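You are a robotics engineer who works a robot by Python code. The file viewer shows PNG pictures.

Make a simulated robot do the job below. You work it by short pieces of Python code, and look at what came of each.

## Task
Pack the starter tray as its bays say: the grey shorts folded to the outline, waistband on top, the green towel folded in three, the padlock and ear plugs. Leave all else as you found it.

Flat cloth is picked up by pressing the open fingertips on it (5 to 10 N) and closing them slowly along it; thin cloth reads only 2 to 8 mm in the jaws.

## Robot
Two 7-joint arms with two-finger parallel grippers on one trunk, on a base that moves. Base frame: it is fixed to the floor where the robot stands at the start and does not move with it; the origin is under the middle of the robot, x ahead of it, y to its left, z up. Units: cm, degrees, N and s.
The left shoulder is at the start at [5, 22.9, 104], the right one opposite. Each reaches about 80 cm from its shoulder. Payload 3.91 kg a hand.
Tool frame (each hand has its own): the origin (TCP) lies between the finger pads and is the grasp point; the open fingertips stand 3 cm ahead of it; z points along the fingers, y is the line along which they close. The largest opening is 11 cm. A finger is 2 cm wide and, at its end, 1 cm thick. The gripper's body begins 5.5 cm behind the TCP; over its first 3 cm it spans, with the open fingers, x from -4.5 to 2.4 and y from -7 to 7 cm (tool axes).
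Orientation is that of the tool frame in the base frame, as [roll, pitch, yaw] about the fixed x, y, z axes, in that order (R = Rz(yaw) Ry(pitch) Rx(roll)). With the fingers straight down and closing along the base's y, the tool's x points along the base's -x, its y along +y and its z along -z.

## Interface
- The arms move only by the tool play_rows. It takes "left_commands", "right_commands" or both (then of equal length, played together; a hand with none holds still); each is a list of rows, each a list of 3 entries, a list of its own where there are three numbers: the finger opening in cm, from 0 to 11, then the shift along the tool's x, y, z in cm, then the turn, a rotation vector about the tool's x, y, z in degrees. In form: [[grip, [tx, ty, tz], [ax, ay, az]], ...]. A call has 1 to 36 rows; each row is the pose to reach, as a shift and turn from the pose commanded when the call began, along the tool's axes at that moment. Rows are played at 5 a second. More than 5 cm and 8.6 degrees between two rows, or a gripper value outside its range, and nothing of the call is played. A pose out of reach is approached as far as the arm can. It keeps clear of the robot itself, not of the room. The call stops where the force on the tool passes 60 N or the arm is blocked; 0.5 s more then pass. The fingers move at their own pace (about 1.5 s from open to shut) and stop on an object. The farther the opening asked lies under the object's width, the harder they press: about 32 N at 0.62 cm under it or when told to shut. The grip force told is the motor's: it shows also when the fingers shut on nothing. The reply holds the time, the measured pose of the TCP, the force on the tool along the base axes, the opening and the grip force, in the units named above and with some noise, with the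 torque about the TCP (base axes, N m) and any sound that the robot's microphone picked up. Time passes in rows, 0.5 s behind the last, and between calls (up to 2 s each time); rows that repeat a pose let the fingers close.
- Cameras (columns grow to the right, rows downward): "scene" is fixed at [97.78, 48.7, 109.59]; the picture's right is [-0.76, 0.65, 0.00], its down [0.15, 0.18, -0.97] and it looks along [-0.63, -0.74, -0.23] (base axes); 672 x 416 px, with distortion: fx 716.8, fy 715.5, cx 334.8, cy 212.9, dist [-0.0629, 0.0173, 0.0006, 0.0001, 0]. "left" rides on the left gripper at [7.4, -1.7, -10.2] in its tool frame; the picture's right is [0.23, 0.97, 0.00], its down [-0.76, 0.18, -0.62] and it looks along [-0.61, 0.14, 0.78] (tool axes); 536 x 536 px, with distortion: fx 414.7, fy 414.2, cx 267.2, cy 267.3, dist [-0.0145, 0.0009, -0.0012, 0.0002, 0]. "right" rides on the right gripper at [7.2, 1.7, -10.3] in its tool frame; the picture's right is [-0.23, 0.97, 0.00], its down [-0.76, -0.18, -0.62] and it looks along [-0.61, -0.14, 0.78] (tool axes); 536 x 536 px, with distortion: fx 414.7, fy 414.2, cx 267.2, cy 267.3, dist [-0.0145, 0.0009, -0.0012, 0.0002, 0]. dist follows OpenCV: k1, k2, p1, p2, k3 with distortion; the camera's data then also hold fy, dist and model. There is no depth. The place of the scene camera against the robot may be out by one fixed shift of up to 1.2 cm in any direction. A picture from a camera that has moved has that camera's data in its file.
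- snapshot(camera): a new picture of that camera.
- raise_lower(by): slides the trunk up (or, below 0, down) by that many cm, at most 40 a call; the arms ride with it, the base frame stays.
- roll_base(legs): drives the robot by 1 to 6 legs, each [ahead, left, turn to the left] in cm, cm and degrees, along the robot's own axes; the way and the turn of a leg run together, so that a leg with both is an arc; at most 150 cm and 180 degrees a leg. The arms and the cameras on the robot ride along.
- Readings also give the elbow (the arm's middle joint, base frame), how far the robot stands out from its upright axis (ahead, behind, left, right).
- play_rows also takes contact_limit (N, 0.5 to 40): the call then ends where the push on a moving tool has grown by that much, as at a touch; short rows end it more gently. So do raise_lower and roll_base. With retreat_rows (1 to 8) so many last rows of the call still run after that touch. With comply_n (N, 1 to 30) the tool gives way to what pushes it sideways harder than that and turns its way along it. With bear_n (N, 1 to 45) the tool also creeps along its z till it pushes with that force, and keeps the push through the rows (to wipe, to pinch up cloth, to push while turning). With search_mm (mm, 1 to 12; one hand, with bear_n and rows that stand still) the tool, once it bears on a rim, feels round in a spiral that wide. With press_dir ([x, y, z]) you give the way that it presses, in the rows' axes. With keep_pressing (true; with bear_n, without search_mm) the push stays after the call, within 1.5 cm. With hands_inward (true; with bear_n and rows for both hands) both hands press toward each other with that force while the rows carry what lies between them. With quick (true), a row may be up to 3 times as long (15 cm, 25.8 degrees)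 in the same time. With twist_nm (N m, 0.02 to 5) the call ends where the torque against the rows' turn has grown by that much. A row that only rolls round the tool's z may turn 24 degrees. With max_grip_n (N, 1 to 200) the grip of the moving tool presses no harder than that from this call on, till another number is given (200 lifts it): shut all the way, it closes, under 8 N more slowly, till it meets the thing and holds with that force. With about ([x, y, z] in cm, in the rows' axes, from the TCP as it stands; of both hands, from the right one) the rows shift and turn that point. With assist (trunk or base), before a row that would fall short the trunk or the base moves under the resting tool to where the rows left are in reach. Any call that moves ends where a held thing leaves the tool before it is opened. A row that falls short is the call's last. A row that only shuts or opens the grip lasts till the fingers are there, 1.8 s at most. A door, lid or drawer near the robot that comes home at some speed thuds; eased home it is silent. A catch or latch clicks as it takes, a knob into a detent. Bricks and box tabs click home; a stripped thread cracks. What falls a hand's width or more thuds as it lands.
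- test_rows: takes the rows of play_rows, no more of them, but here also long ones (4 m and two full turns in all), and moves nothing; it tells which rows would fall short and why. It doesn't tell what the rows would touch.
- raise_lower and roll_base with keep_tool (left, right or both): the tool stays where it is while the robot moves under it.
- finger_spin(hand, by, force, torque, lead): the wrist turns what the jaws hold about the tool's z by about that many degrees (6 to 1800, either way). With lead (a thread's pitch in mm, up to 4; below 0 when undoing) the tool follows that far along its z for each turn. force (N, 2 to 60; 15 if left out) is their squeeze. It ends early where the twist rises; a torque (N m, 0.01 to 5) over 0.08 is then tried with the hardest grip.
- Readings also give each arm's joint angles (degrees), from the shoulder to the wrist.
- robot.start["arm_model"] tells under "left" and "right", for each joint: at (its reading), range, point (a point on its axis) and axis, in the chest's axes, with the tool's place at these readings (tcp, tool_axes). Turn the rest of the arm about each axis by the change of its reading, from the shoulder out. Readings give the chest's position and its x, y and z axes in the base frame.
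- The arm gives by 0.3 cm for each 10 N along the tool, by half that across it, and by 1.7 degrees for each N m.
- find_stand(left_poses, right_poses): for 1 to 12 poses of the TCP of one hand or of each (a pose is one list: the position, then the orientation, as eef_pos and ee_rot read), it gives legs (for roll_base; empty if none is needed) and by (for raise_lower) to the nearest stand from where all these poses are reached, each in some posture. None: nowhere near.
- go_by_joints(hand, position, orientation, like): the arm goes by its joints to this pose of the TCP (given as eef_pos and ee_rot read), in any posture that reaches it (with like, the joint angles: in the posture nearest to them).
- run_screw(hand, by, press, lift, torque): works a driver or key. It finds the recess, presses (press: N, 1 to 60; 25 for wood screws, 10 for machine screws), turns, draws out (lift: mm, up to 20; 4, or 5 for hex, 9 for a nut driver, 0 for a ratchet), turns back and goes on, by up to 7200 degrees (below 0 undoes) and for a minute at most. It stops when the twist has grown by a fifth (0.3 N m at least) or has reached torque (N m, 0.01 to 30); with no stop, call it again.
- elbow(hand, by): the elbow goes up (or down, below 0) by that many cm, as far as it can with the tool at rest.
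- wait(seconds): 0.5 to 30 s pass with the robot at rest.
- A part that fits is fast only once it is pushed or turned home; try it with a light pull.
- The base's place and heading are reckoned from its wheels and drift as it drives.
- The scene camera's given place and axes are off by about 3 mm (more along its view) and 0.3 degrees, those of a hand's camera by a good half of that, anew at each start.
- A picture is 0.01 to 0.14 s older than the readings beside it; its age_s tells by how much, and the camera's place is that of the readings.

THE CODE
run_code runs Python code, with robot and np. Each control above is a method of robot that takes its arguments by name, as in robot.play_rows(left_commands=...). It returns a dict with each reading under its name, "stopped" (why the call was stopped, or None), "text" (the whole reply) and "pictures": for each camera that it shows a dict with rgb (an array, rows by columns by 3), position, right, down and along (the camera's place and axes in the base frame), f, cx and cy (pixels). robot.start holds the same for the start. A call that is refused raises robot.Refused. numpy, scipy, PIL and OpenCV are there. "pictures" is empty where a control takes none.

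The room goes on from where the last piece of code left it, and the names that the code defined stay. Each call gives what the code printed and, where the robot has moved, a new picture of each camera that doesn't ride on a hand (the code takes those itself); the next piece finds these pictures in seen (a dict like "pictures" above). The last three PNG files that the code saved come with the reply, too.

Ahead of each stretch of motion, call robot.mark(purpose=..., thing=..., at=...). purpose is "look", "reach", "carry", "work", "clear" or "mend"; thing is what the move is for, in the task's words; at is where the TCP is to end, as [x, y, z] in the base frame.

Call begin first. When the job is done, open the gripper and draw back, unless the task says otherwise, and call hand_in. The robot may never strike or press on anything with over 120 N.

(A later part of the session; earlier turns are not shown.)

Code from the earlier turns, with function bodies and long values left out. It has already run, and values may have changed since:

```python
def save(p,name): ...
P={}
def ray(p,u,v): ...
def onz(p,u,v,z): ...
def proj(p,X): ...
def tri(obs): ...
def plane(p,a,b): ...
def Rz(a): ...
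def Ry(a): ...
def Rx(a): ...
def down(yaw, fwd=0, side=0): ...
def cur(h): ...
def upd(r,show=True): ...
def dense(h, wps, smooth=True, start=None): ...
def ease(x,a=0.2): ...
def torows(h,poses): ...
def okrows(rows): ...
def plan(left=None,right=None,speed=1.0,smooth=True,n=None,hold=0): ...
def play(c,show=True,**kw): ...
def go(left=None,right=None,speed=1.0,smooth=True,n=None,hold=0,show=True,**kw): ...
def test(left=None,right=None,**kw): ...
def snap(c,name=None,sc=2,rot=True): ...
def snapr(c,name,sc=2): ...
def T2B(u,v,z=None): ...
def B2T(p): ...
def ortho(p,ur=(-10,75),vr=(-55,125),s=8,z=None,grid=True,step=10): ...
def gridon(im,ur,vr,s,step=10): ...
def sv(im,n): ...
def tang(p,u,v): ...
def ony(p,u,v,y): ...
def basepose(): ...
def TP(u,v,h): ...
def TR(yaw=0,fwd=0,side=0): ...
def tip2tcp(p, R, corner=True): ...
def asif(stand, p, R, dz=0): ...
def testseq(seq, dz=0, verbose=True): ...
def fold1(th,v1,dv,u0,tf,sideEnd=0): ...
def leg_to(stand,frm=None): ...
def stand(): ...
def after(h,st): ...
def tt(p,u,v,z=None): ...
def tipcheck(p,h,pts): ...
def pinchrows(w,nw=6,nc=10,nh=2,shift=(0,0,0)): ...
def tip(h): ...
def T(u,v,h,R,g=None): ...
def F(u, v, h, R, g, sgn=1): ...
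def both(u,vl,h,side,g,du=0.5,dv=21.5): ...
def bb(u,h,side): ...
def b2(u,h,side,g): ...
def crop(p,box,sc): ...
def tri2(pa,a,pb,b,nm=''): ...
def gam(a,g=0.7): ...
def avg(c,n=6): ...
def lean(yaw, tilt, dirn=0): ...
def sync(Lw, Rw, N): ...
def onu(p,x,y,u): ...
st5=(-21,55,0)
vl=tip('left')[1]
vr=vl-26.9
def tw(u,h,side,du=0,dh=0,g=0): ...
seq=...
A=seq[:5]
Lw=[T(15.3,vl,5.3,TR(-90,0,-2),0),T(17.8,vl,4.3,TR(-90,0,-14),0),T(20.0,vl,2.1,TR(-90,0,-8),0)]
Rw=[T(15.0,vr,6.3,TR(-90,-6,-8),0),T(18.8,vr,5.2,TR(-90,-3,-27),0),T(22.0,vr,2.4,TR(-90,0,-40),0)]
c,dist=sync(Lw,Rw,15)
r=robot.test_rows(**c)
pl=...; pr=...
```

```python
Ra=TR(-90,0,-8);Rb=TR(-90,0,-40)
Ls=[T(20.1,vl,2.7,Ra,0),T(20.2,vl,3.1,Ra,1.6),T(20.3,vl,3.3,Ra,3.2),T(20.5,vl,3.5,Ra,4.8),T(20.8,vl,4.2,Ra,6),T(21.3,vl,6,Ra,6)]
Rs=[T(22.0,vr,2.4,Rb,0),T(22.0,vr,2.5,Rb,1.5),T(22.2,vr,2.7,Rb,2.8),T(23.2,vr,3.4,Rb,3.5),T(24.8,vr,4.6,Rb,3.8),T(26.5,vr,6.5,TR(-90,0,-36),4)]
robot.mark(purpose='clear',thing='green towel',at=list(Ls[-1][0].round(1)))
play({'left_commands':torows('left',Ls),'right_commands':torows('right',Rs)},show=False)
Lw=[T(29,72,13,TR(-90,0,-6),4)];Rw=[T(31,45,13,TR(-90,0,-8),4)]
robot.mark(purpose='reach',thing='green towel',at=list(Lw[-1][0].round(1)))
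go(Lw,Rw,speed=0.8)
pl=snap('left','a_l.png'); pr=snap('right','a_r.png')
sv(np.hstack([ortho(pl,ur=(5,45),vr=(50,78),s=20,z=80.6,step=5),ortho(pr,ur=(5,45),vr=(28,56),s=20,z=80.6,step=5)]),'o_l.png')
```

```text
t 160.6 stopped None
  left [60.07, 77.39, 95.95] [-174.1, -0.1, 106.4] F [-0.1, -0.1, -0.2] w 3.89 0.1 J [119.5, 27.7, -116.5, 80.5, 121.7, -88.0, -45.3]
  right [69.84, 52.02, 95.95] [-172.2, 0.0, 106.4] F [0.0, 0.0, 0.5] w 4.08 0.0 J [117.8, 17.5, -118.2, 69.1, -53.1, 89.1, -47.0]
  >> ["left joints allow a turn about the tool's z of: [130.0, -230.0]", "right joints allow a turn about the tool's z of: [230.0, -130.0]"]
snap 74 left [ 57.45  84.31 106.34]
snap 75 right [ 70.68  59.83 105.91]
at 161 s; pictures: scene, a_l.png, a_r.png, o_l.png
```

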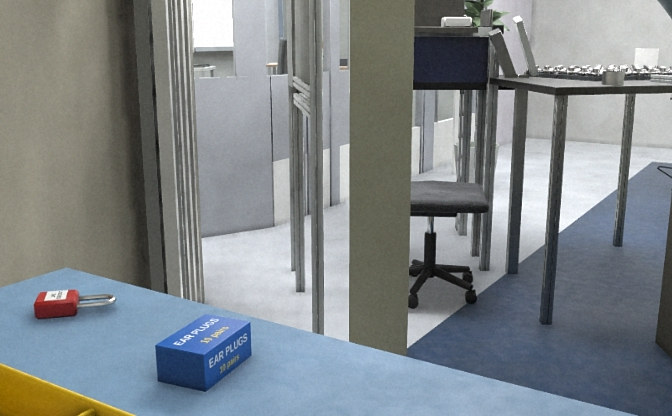

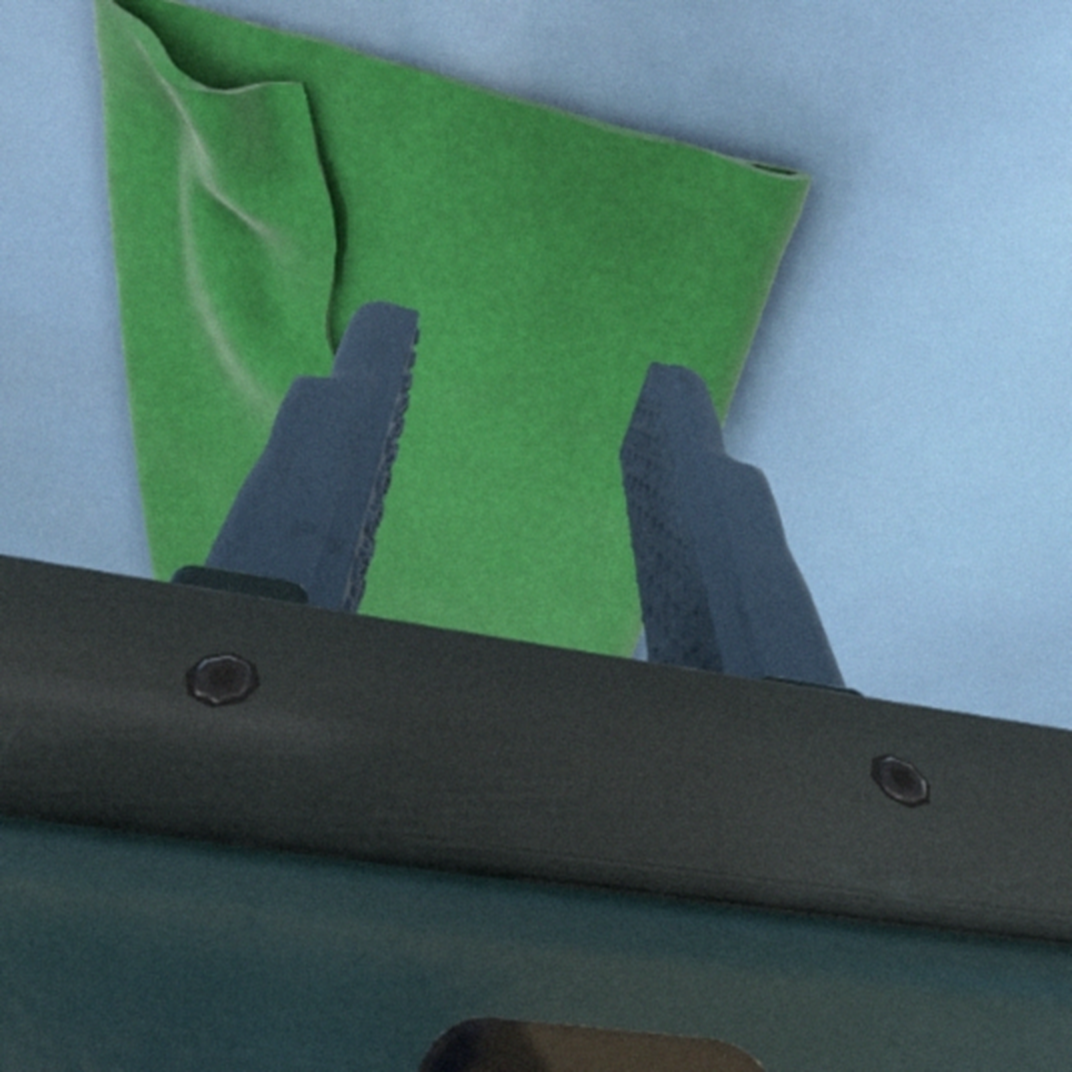

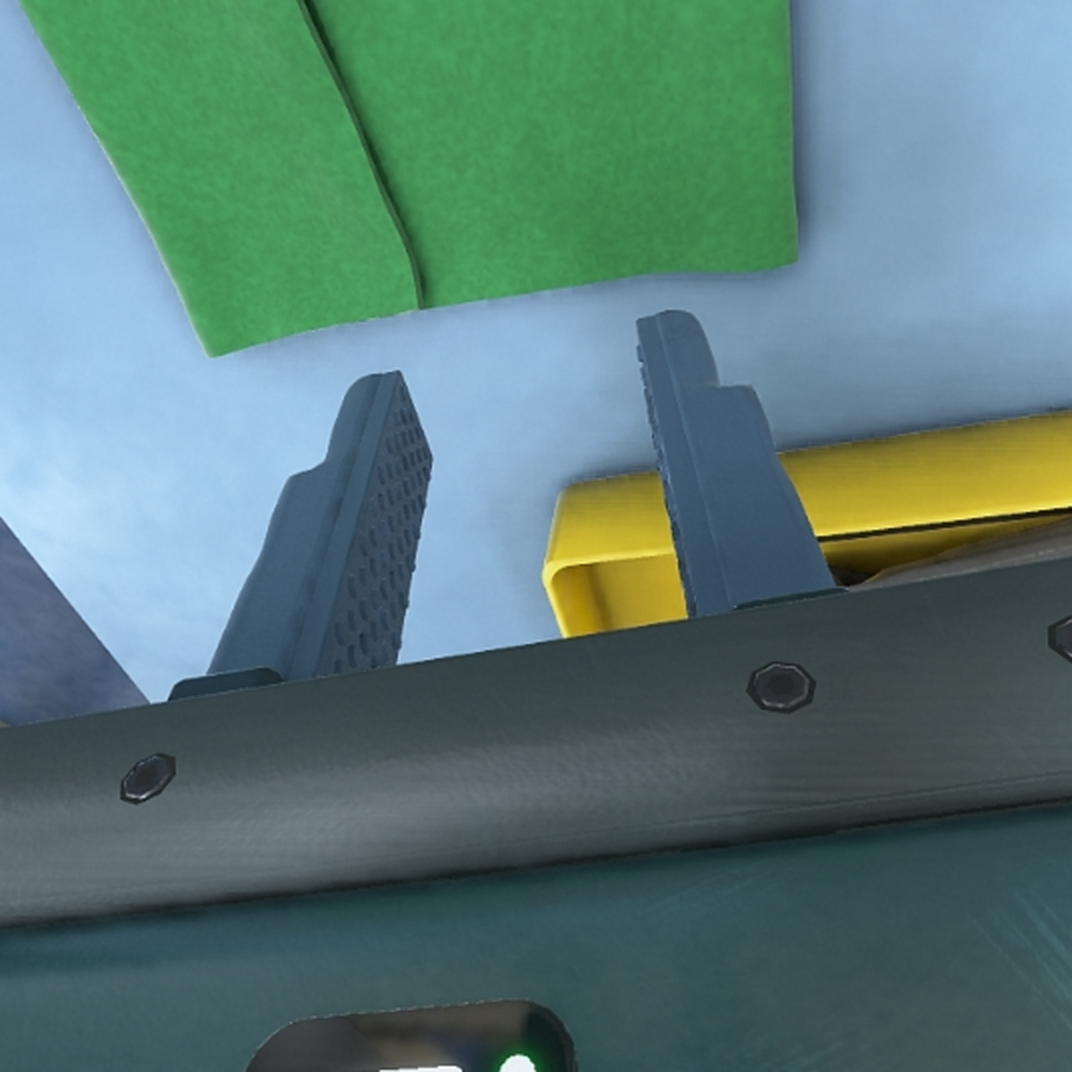

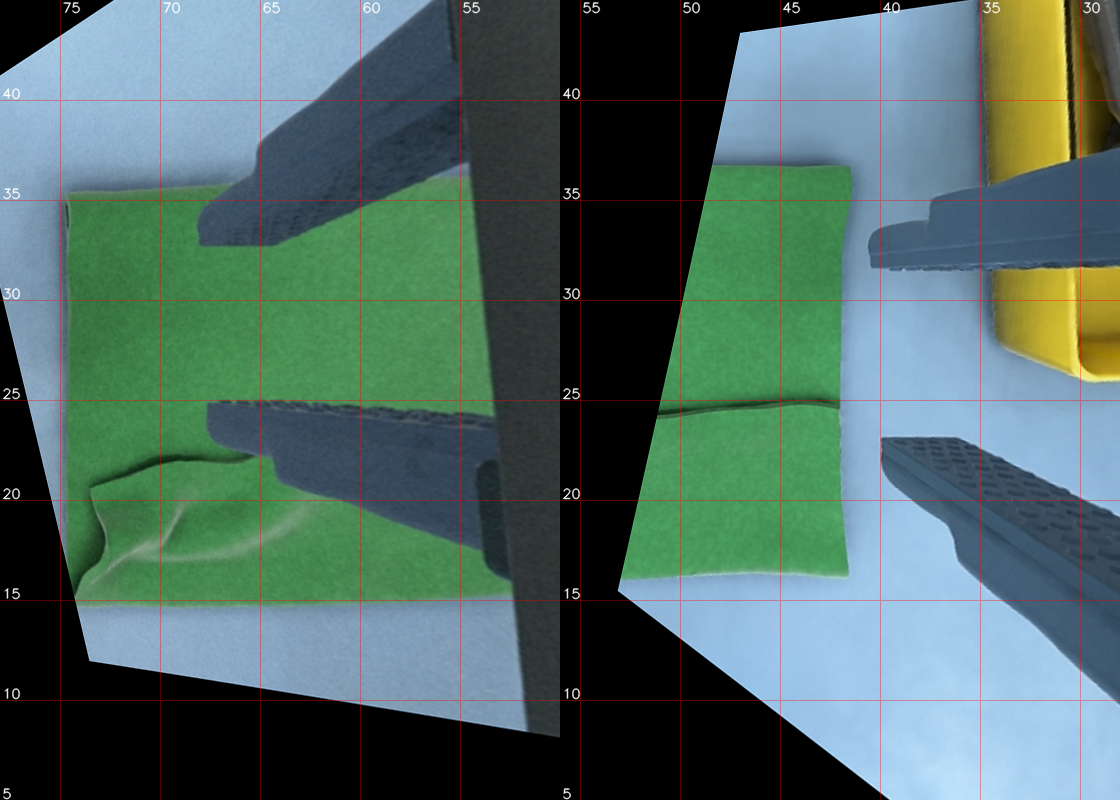

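```python
pa=avg('left',5);pb=avg('right',5)
sv(np.hstack([gam(crop(pa,(340,50,430,140),7)),gam(crop(pb,(325,75,415,165),7),0.9)]),'z.png')
sv(gam(crop(pa,(30,0,210,220),5)),'z2.png')
print(tt(pl,750,163,80.3),tt(pl,812,178,80.5),tt(pl,700,147,80.3),tt(pr,797,262,80.8))
```

```text
[33.6 74.6 80.3] [35.4 74.7 80.5] [32.1 74.6 80.3] [36.7 41.5 80.8]
at 161 s; pictures: z.png, z2.png
```

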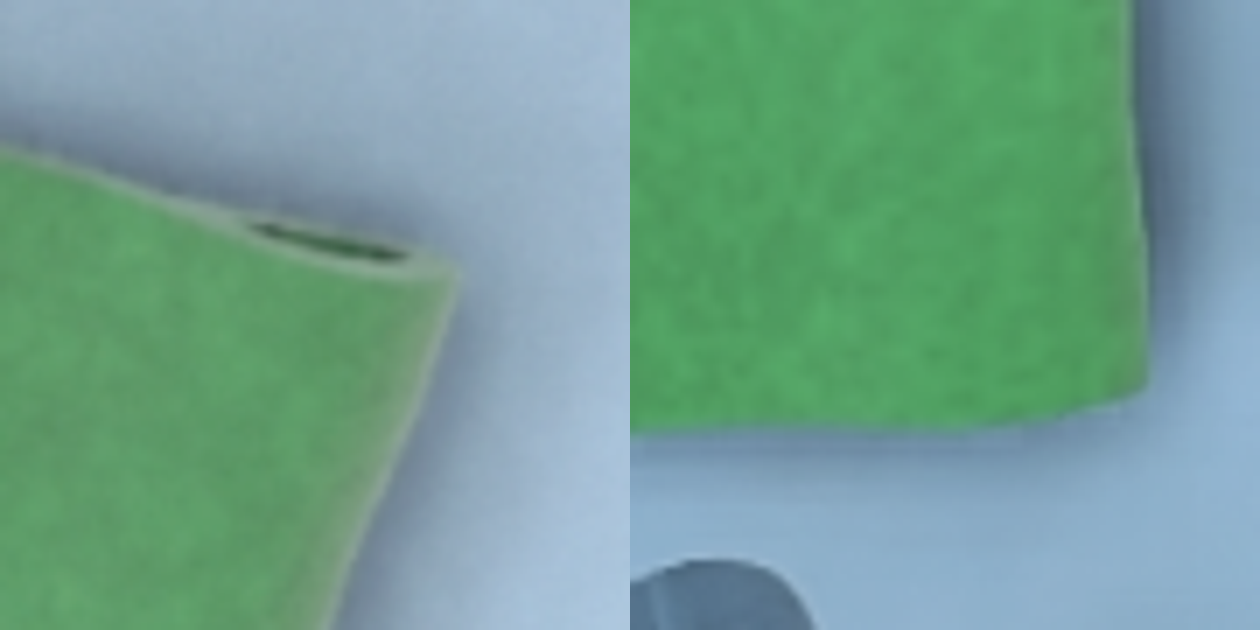

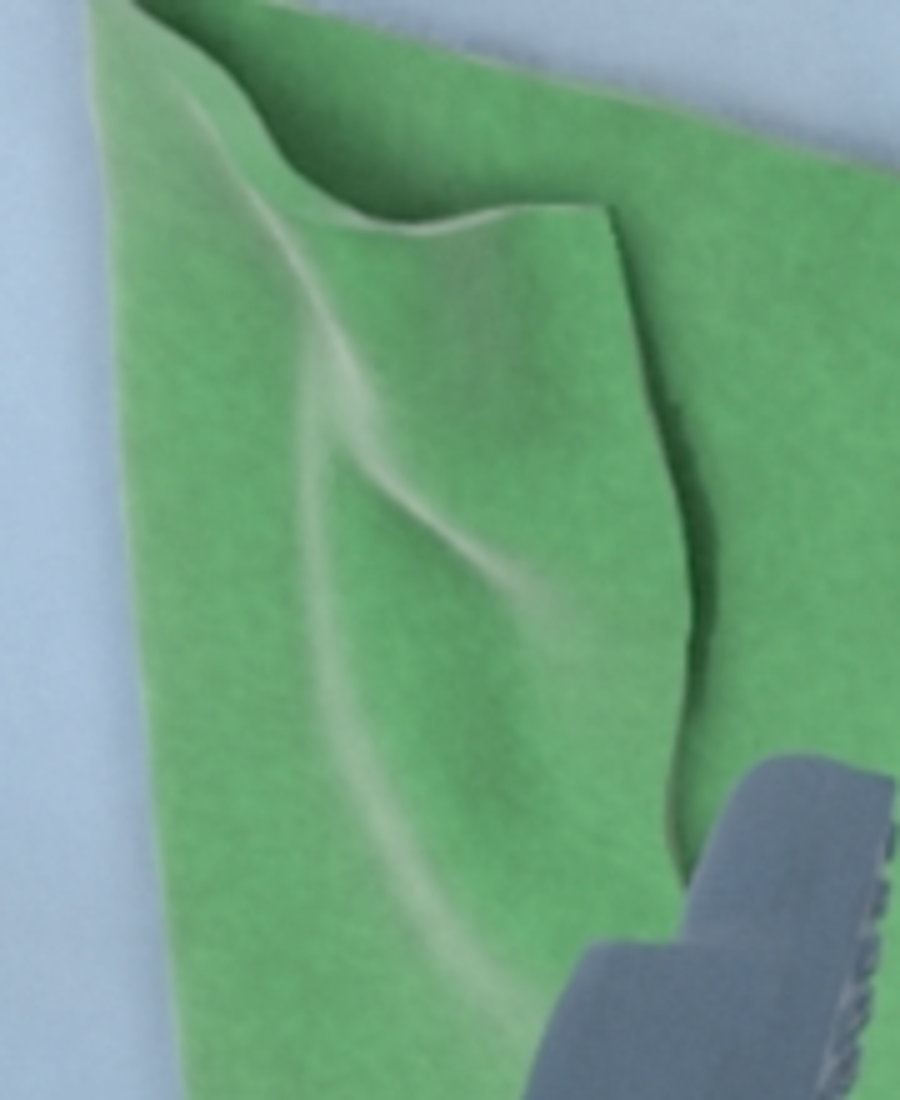

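```python
plA=pl;prA=pr
Lw=[T(19.2,71.3,4.0,TR(-90,0,0),4.6)];Rw=[T(15.2,46.5,3.0,TR(-90,0,0),0)]
robot.mark(purpose='mend',thing='green towel',at=list(Lw[-1][0].round(1)))
go(Lw,Rw,speed=0.7)
pl=snap('left','a_l.png'); pr=snap('right','a_r.png')
```

```text
t 162.7 stopped None
  left [50.72, 73.78, 87.0] [-179.7, 0.3, 106.6] F [0.0, -0.2, 0.1] w 4.51 0.0 J [120.5, 37.2, -123.0, 114.4, 107.9, -68.7, -23.3]
  right [53.75, 48.82, 86.04] [-179.9, 0.0, 106.2] F [0.1, 0.2, 0.2] w 0.0 24.8 J [124.6, 26.4, -125.9, 120.2, -69.7, 60.3, -11.1]
  >> ["left joints allow a turn about the tool's z of: [150.0, -200.0]", "right joints allow a turn about the tool's z of: [200.0, -160.0]"]
snap 76 left [47.07 80.47 97.26]
snap 77 right [53.28 56.25 96.34]
at 163 s; pictures: scene, a_l.png, a_r.png
```

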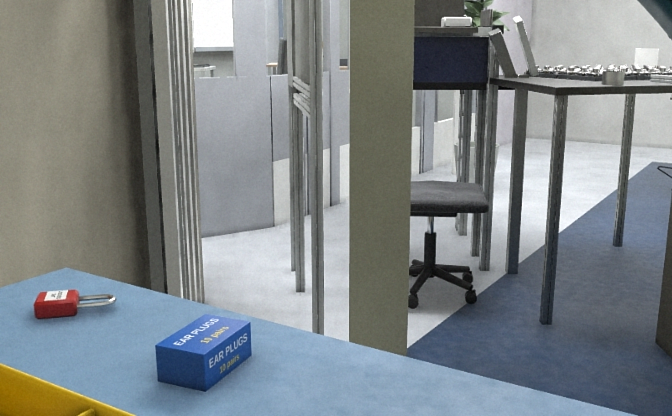

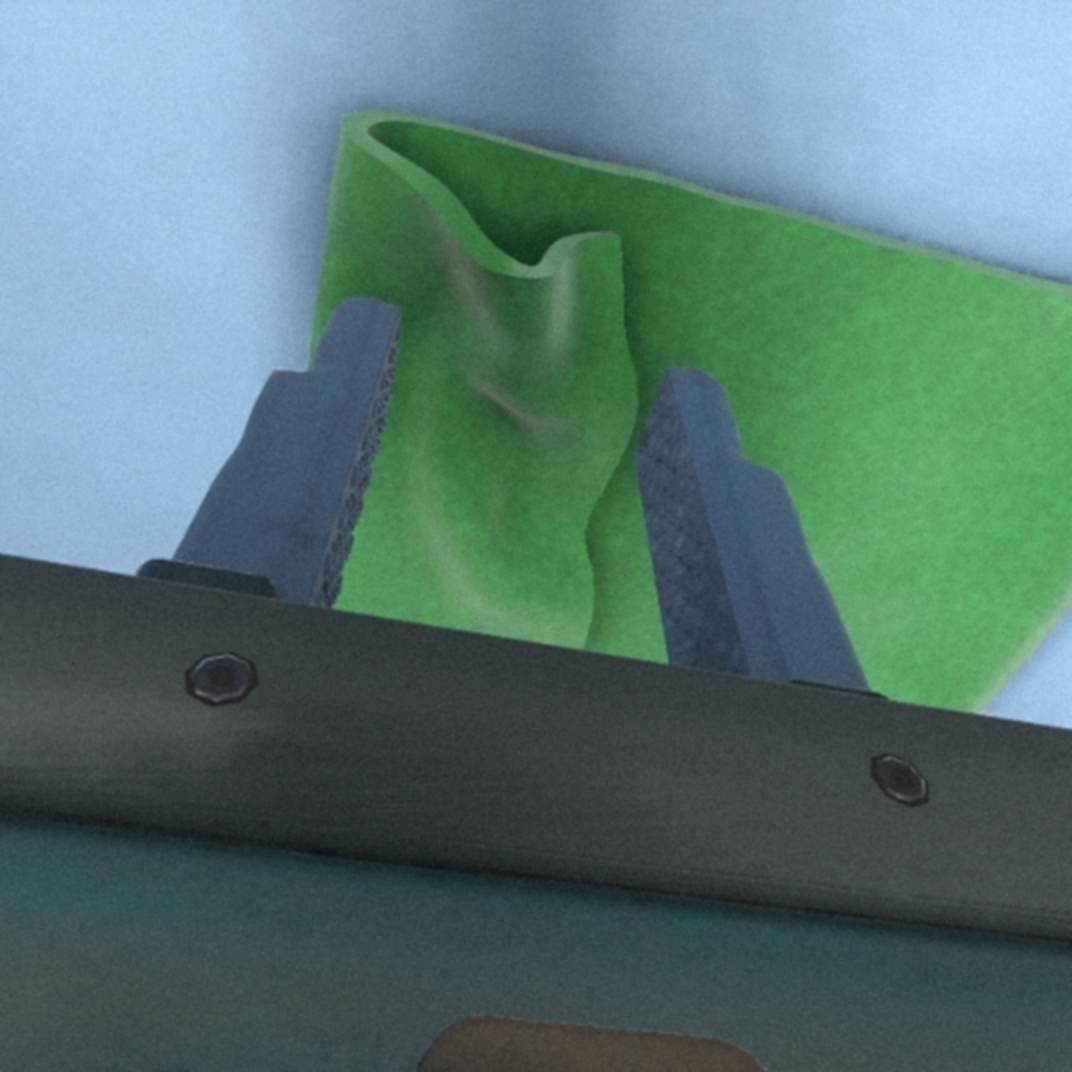

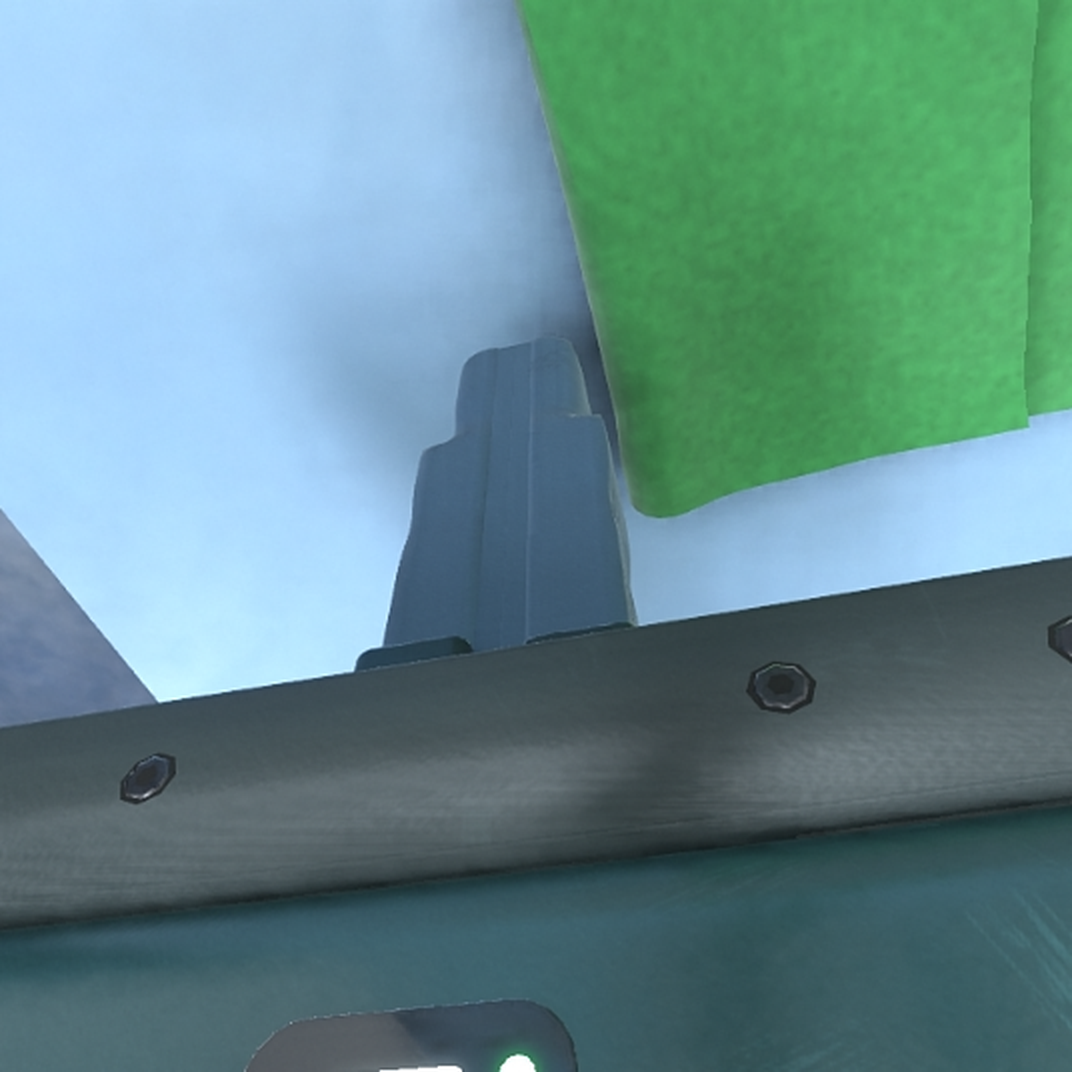

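```python
tri2(plA,(302,84),pl,(620,236),'corner'); tri2(plA,(222,93),pl,(535,276),'crest'); tri2(plA,(97,5),pl,(345,125),'apex L')
tri2(prA,(212,356),pr,(645,516),'apex R'); tri2(prA,(420,310),pr,(1029,427),'edge R')
print([tt(pl,x,y,z) for x,y,z in [(638,400,81),(586,530,80.6),(520,350,82),(430,480,81.3)]])
```

```text
corner [20.6 73.4  0.4] [0.01, 0.01]
crest [18.9 73.   2.3] [0.07, 0.07]
apex L [15.  74.3  1. ] [0.13, 0.13]
apex R [16.5 41.7  0.9] [0.02, 0.02]
edge R [24.8 42.3  1.2] [0.07, 0.07]
[array([21.9, 70.2, 81. ]), array([21.9, 66.1, 80.6]), array([19. , 71.3, 82. ]), array([17.7, 67.2, 81.3])]
at 163 s; pictures: none, as the robot has not moved
```

```python
Rv=TR(-90,0,0)
Ls=[T(19.3,71.6,2.4,Rv,4.6),T(19.3,71.8,1.1,Rv,4.6),T(19.3,71.8,0.75,Rv,4.6)]+[T(19.3,71.8,0.75,Rv,g) for g in (3.9,3.1,2.3,1.5,0.7,0,0,0)]
Rs=[T(15.8,46.5,2.0,Rv,0),T(16.3,46.5,1.0,Rv,0),T(16.5,46.5,0.65,Rv,0)]+[T(16.5+0.2*i,46.5,0.65,Rv,0) for i in range(1,9)]
robot.mark(purpose='mend',thing='green towel',at=list(T(22.4,72.3,2.2,Rv)[0].round(1)))
play({'left_commands':torows('left',Ls),'right_commands':torows('right',Rs)})
pl=snap('left','a_l.png'); pr=snap('right','a_r.png')
print('apex R',tt(pr,560,500,80.9))
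```

```text
t 165.1 stopped None
  left [50.57, 74.3, 83.81] [179.7, -0.2, 106.1] F [0.2, -0.3, 0.4] w 0.82 15.4 J [117.0, 37.2, -125.0, 115.0, 102.7, -65.6, -22.1]
  right [56.56, 49.81, 83.68] [-179.8, 0.1, 106.2] F [-0.4, 0.0, 0.1] w 0.0 24.9 J [119.7, 24.7, -127.0, 113.7, -71.6, 59.6, -14.6]
  >> ["left joints allow a turn about the tool's z of: [150.0, -200.0]", "right joints allow a turn about the tool's z of: [200.0, -160.0]"]
snap 78 left [46.92 80.92 94.09]
snap 79 right [56.11 57.23 93.94]
apex R [18.  44.4 80.9]
at 165 s; pictures: scene, a_l.png, a_r.png
```

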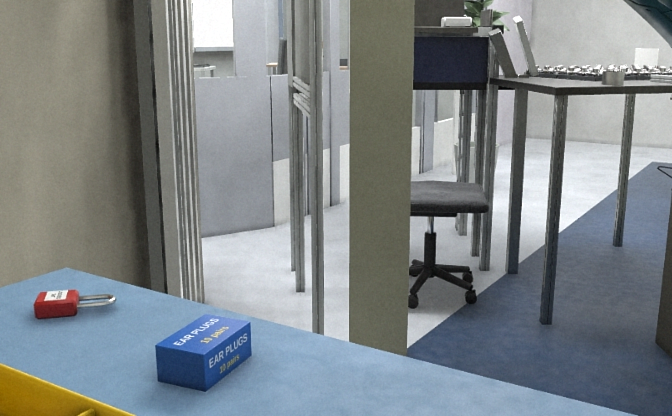

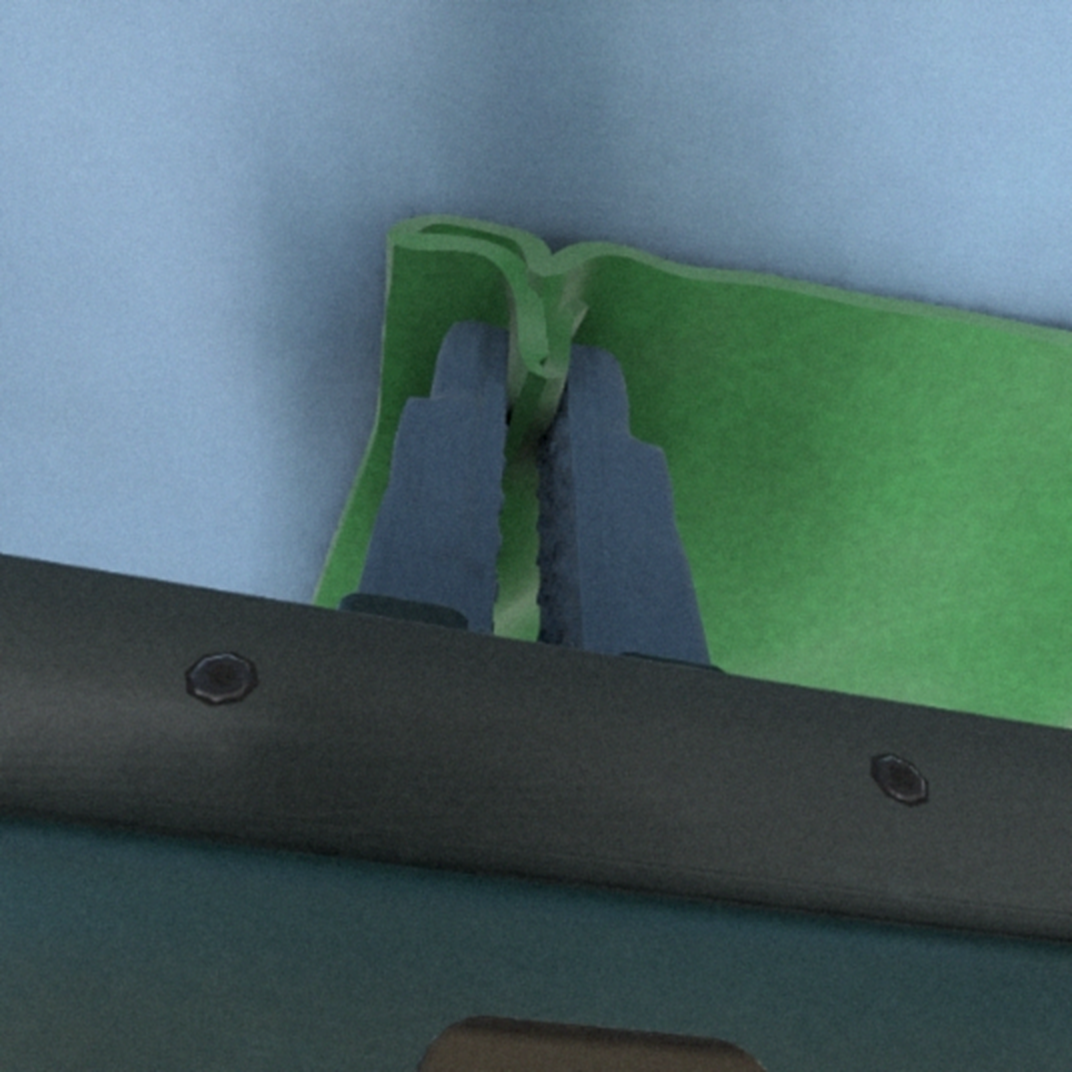

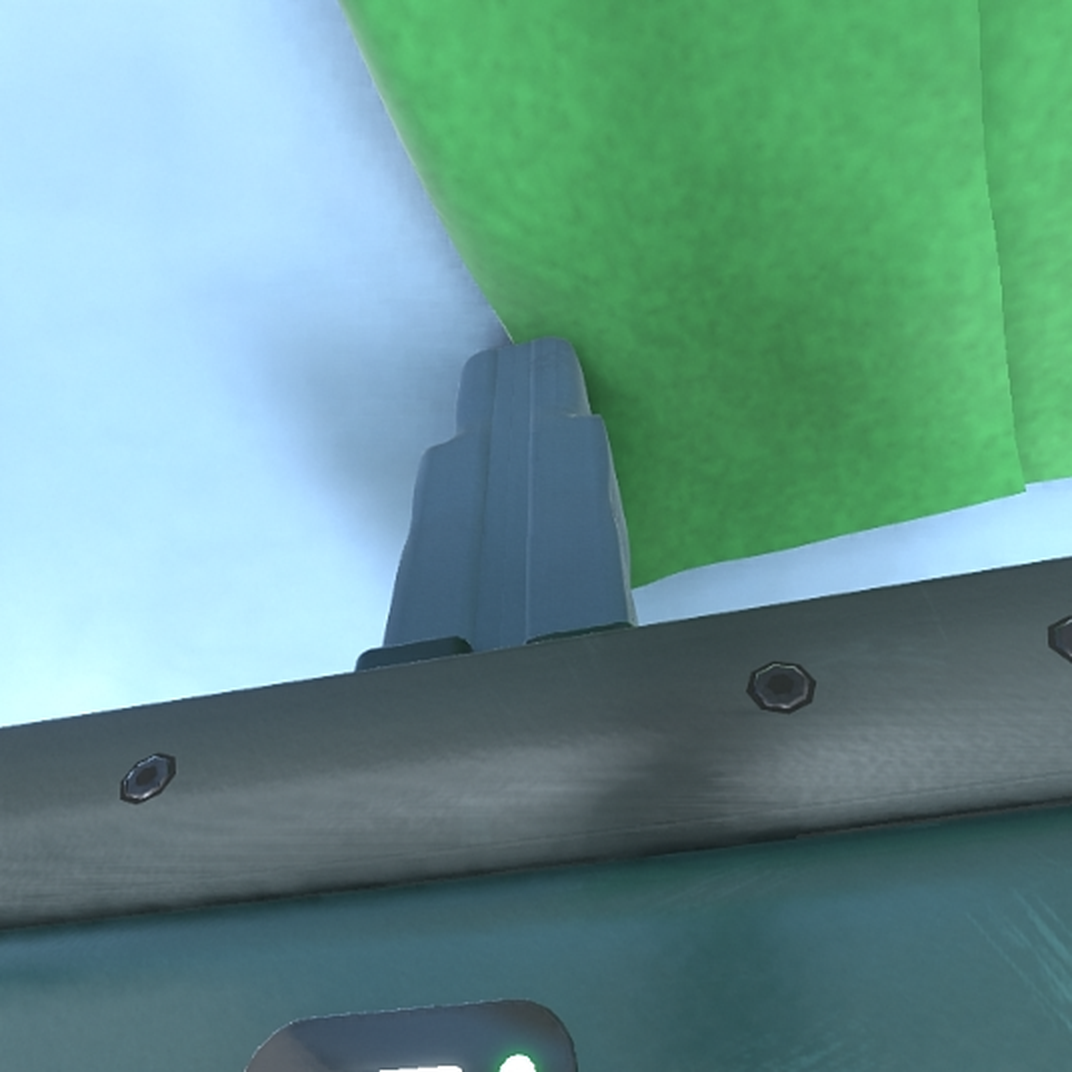

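```python
Ls=[T(19.3,71.8,0.9,Rv,1.5),T(19.3,71.8,1.3,Rv,3),T(19.5,71.8,2.6,Rv,4),T(20.5,71.8,4.8,Rv,4),T(23,71.8,7,Rv,4),T(26,71.8,8.3,Rv,4),T(28,71.8,8.6,Rv,4),T(28.5,71.8,8.5,Rv,4)]
Rs=[T(18.1,46.5,1.3,Rv,0),T(18.3,46.5,2.8,Rv,1),T(19.5,46.3,4.8,Rv,2),T(22,46,6.8,Rv,3),T(25.3,45.5,8,Rv,4),T(28.3,45,8.6,Rv,4),T(30.2,44.8,8.6,Rv,4),T(30.7,44.8,8.5,Rv,4)]
robot.mark(purpose='mend',thing='green towel',at=list(Ls[-1][0].round(1)))
play({'left_commands':torows('left',Ls),'right_commands':torows('right',Rs)})
pl=snap('left','a_l.png'); pr=snap('right','a_r.png')
sv(np.hstack([ortho(pl,ur=(5,45),vr=(50,78),s=20,z=80.6,step=5),ortho(pr,ur=(5,45),vr=(28,56),s=20,z=80.6,step=5)]),'o_l.png')
```

```text
t 167.1 stopped None
  left [59.5, 77.02, 91.39] [180.0, 0.0, 106.4] F [-0.1, 0.0, -0.1] w 4.03 0.2 J [118.0, 30.8, -118.6, 90.4, 114.2, -77.6, -39.4]
  right [69.14, 51.64, 91.43] [-180.0, 0.0, 106.7] F [0.0, 0.2, 0.2] w 4.0 0.0 J [118.1, 21.7, -121.2, 82.5, -60.7, 75.6, -40.2]
  >> ["left joints allow a turn about the tool's z of: [130.0, -220.0]", "right joints allow a turn about the tool's z of: [220.0, -130.0]"]
snap 80 left [ 55.85  83.63 101.69]
snap 81 right [ 68.6   59.05 101.75]
at 167 s; pictures: scene, a_l.png, a_r.png, o_l.png
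```

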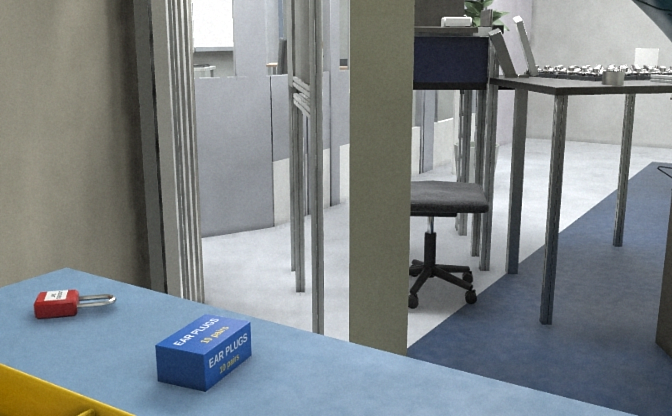

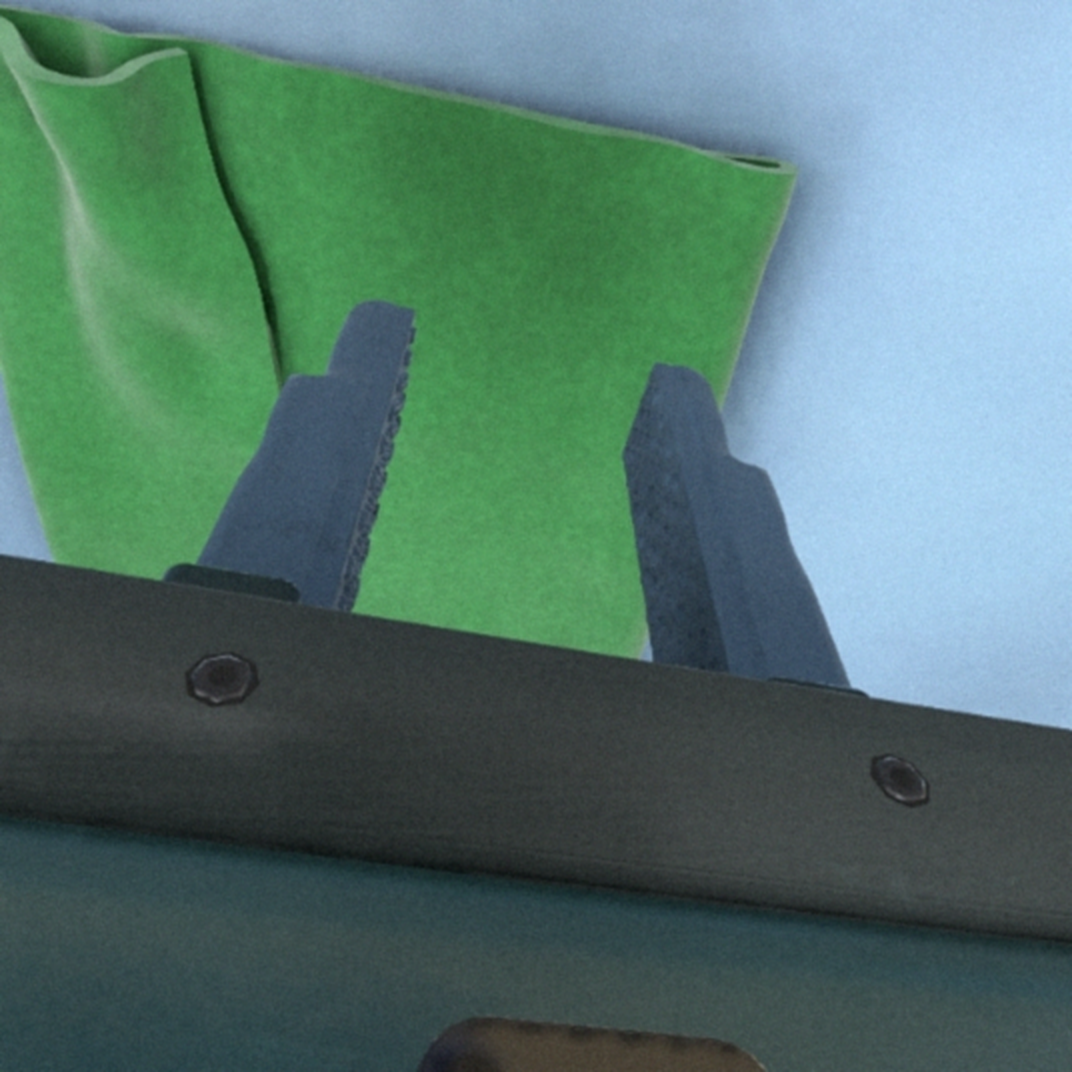

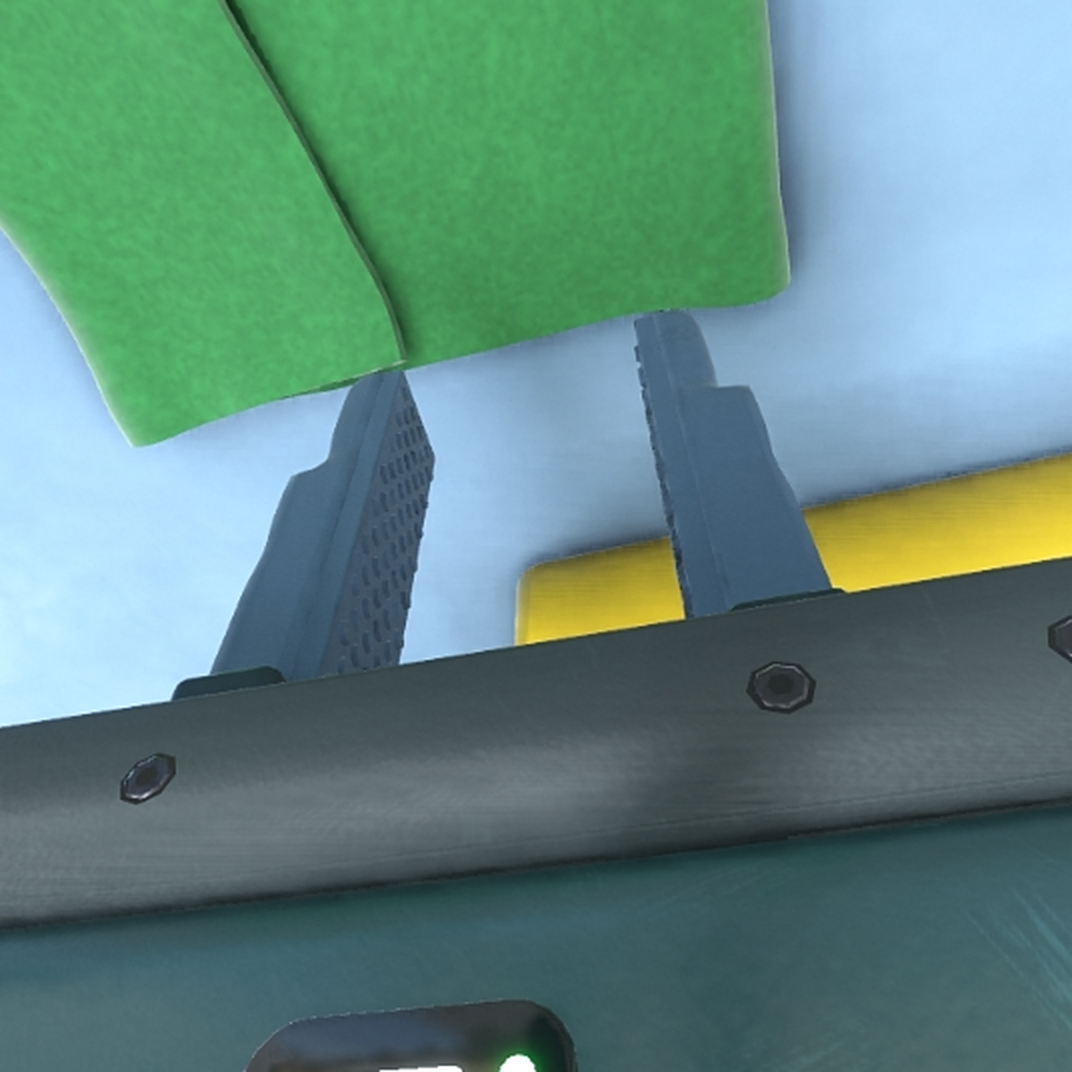

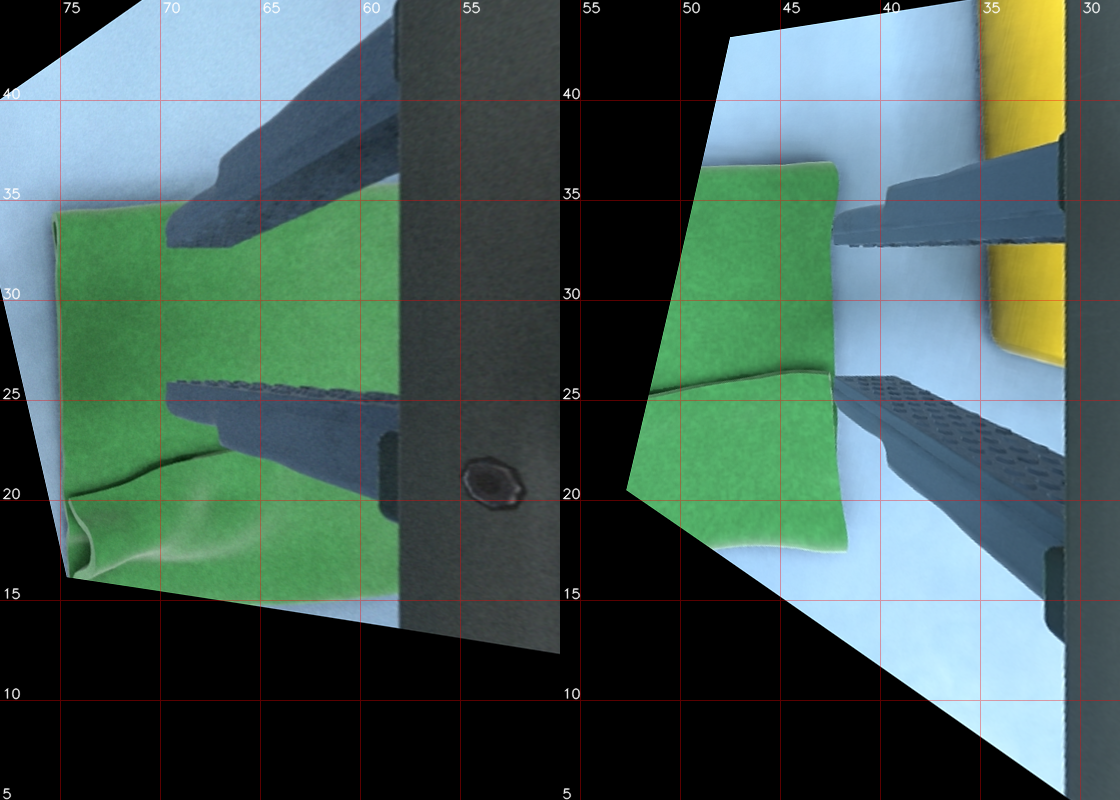

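```python
Rp=TR(-86,0,0)
robot.mark(purpose='mend',thing='green towel',at=list(T(27.7,72.3,0.2,Rp)[0].round(1)))
go([T(27.7,72.3,0.9,Rp,3.7)],[T(29.8,44.8,0.9,Rp,3.7)],n=4,show=False)
play({'left_commands':pinchrows(3.7,5,10,2),'right_commands':pinchrows(3.7,5,10,2)},bear_n=7)
print(tip('left'),tip('right'))
pl=snap('left','a_l.png'); pr=snap('right','a_r.png')
```

```text
t 172.3 stopped None
  left [58.48, 77.12, 83.13] [-179.9, -0.1, 110.6] F [-0.7, -0.2, 7.1] w 0.42 19.1 J [111.1, 31.1, -123.5, 94.0, 107.9, -67.7, -32.1]
  right [68.24, 51.47, 83.0] [179.6, -0.2, 110.6] F [-1.7, 0.0, 7.2] w 0.41 21.8 J [110.4, 21.7, -124.5, 86.3, -67.6, 65.9, -40.0]
  >> ["left joints allow a turn about the tool's z of: [140.0, -210.0]", "right joints allow a turn about the tool's z of: [220.0, -130.0]"]
[27.65 72.26  0.13] [29.8 44.9  0. ]
snap 82 left [54.35 83.46 93.42]
snap 83 right [67.13 58.76 93.32]
at 172 s; pictures: scene, a_l.png, a_r.png
```

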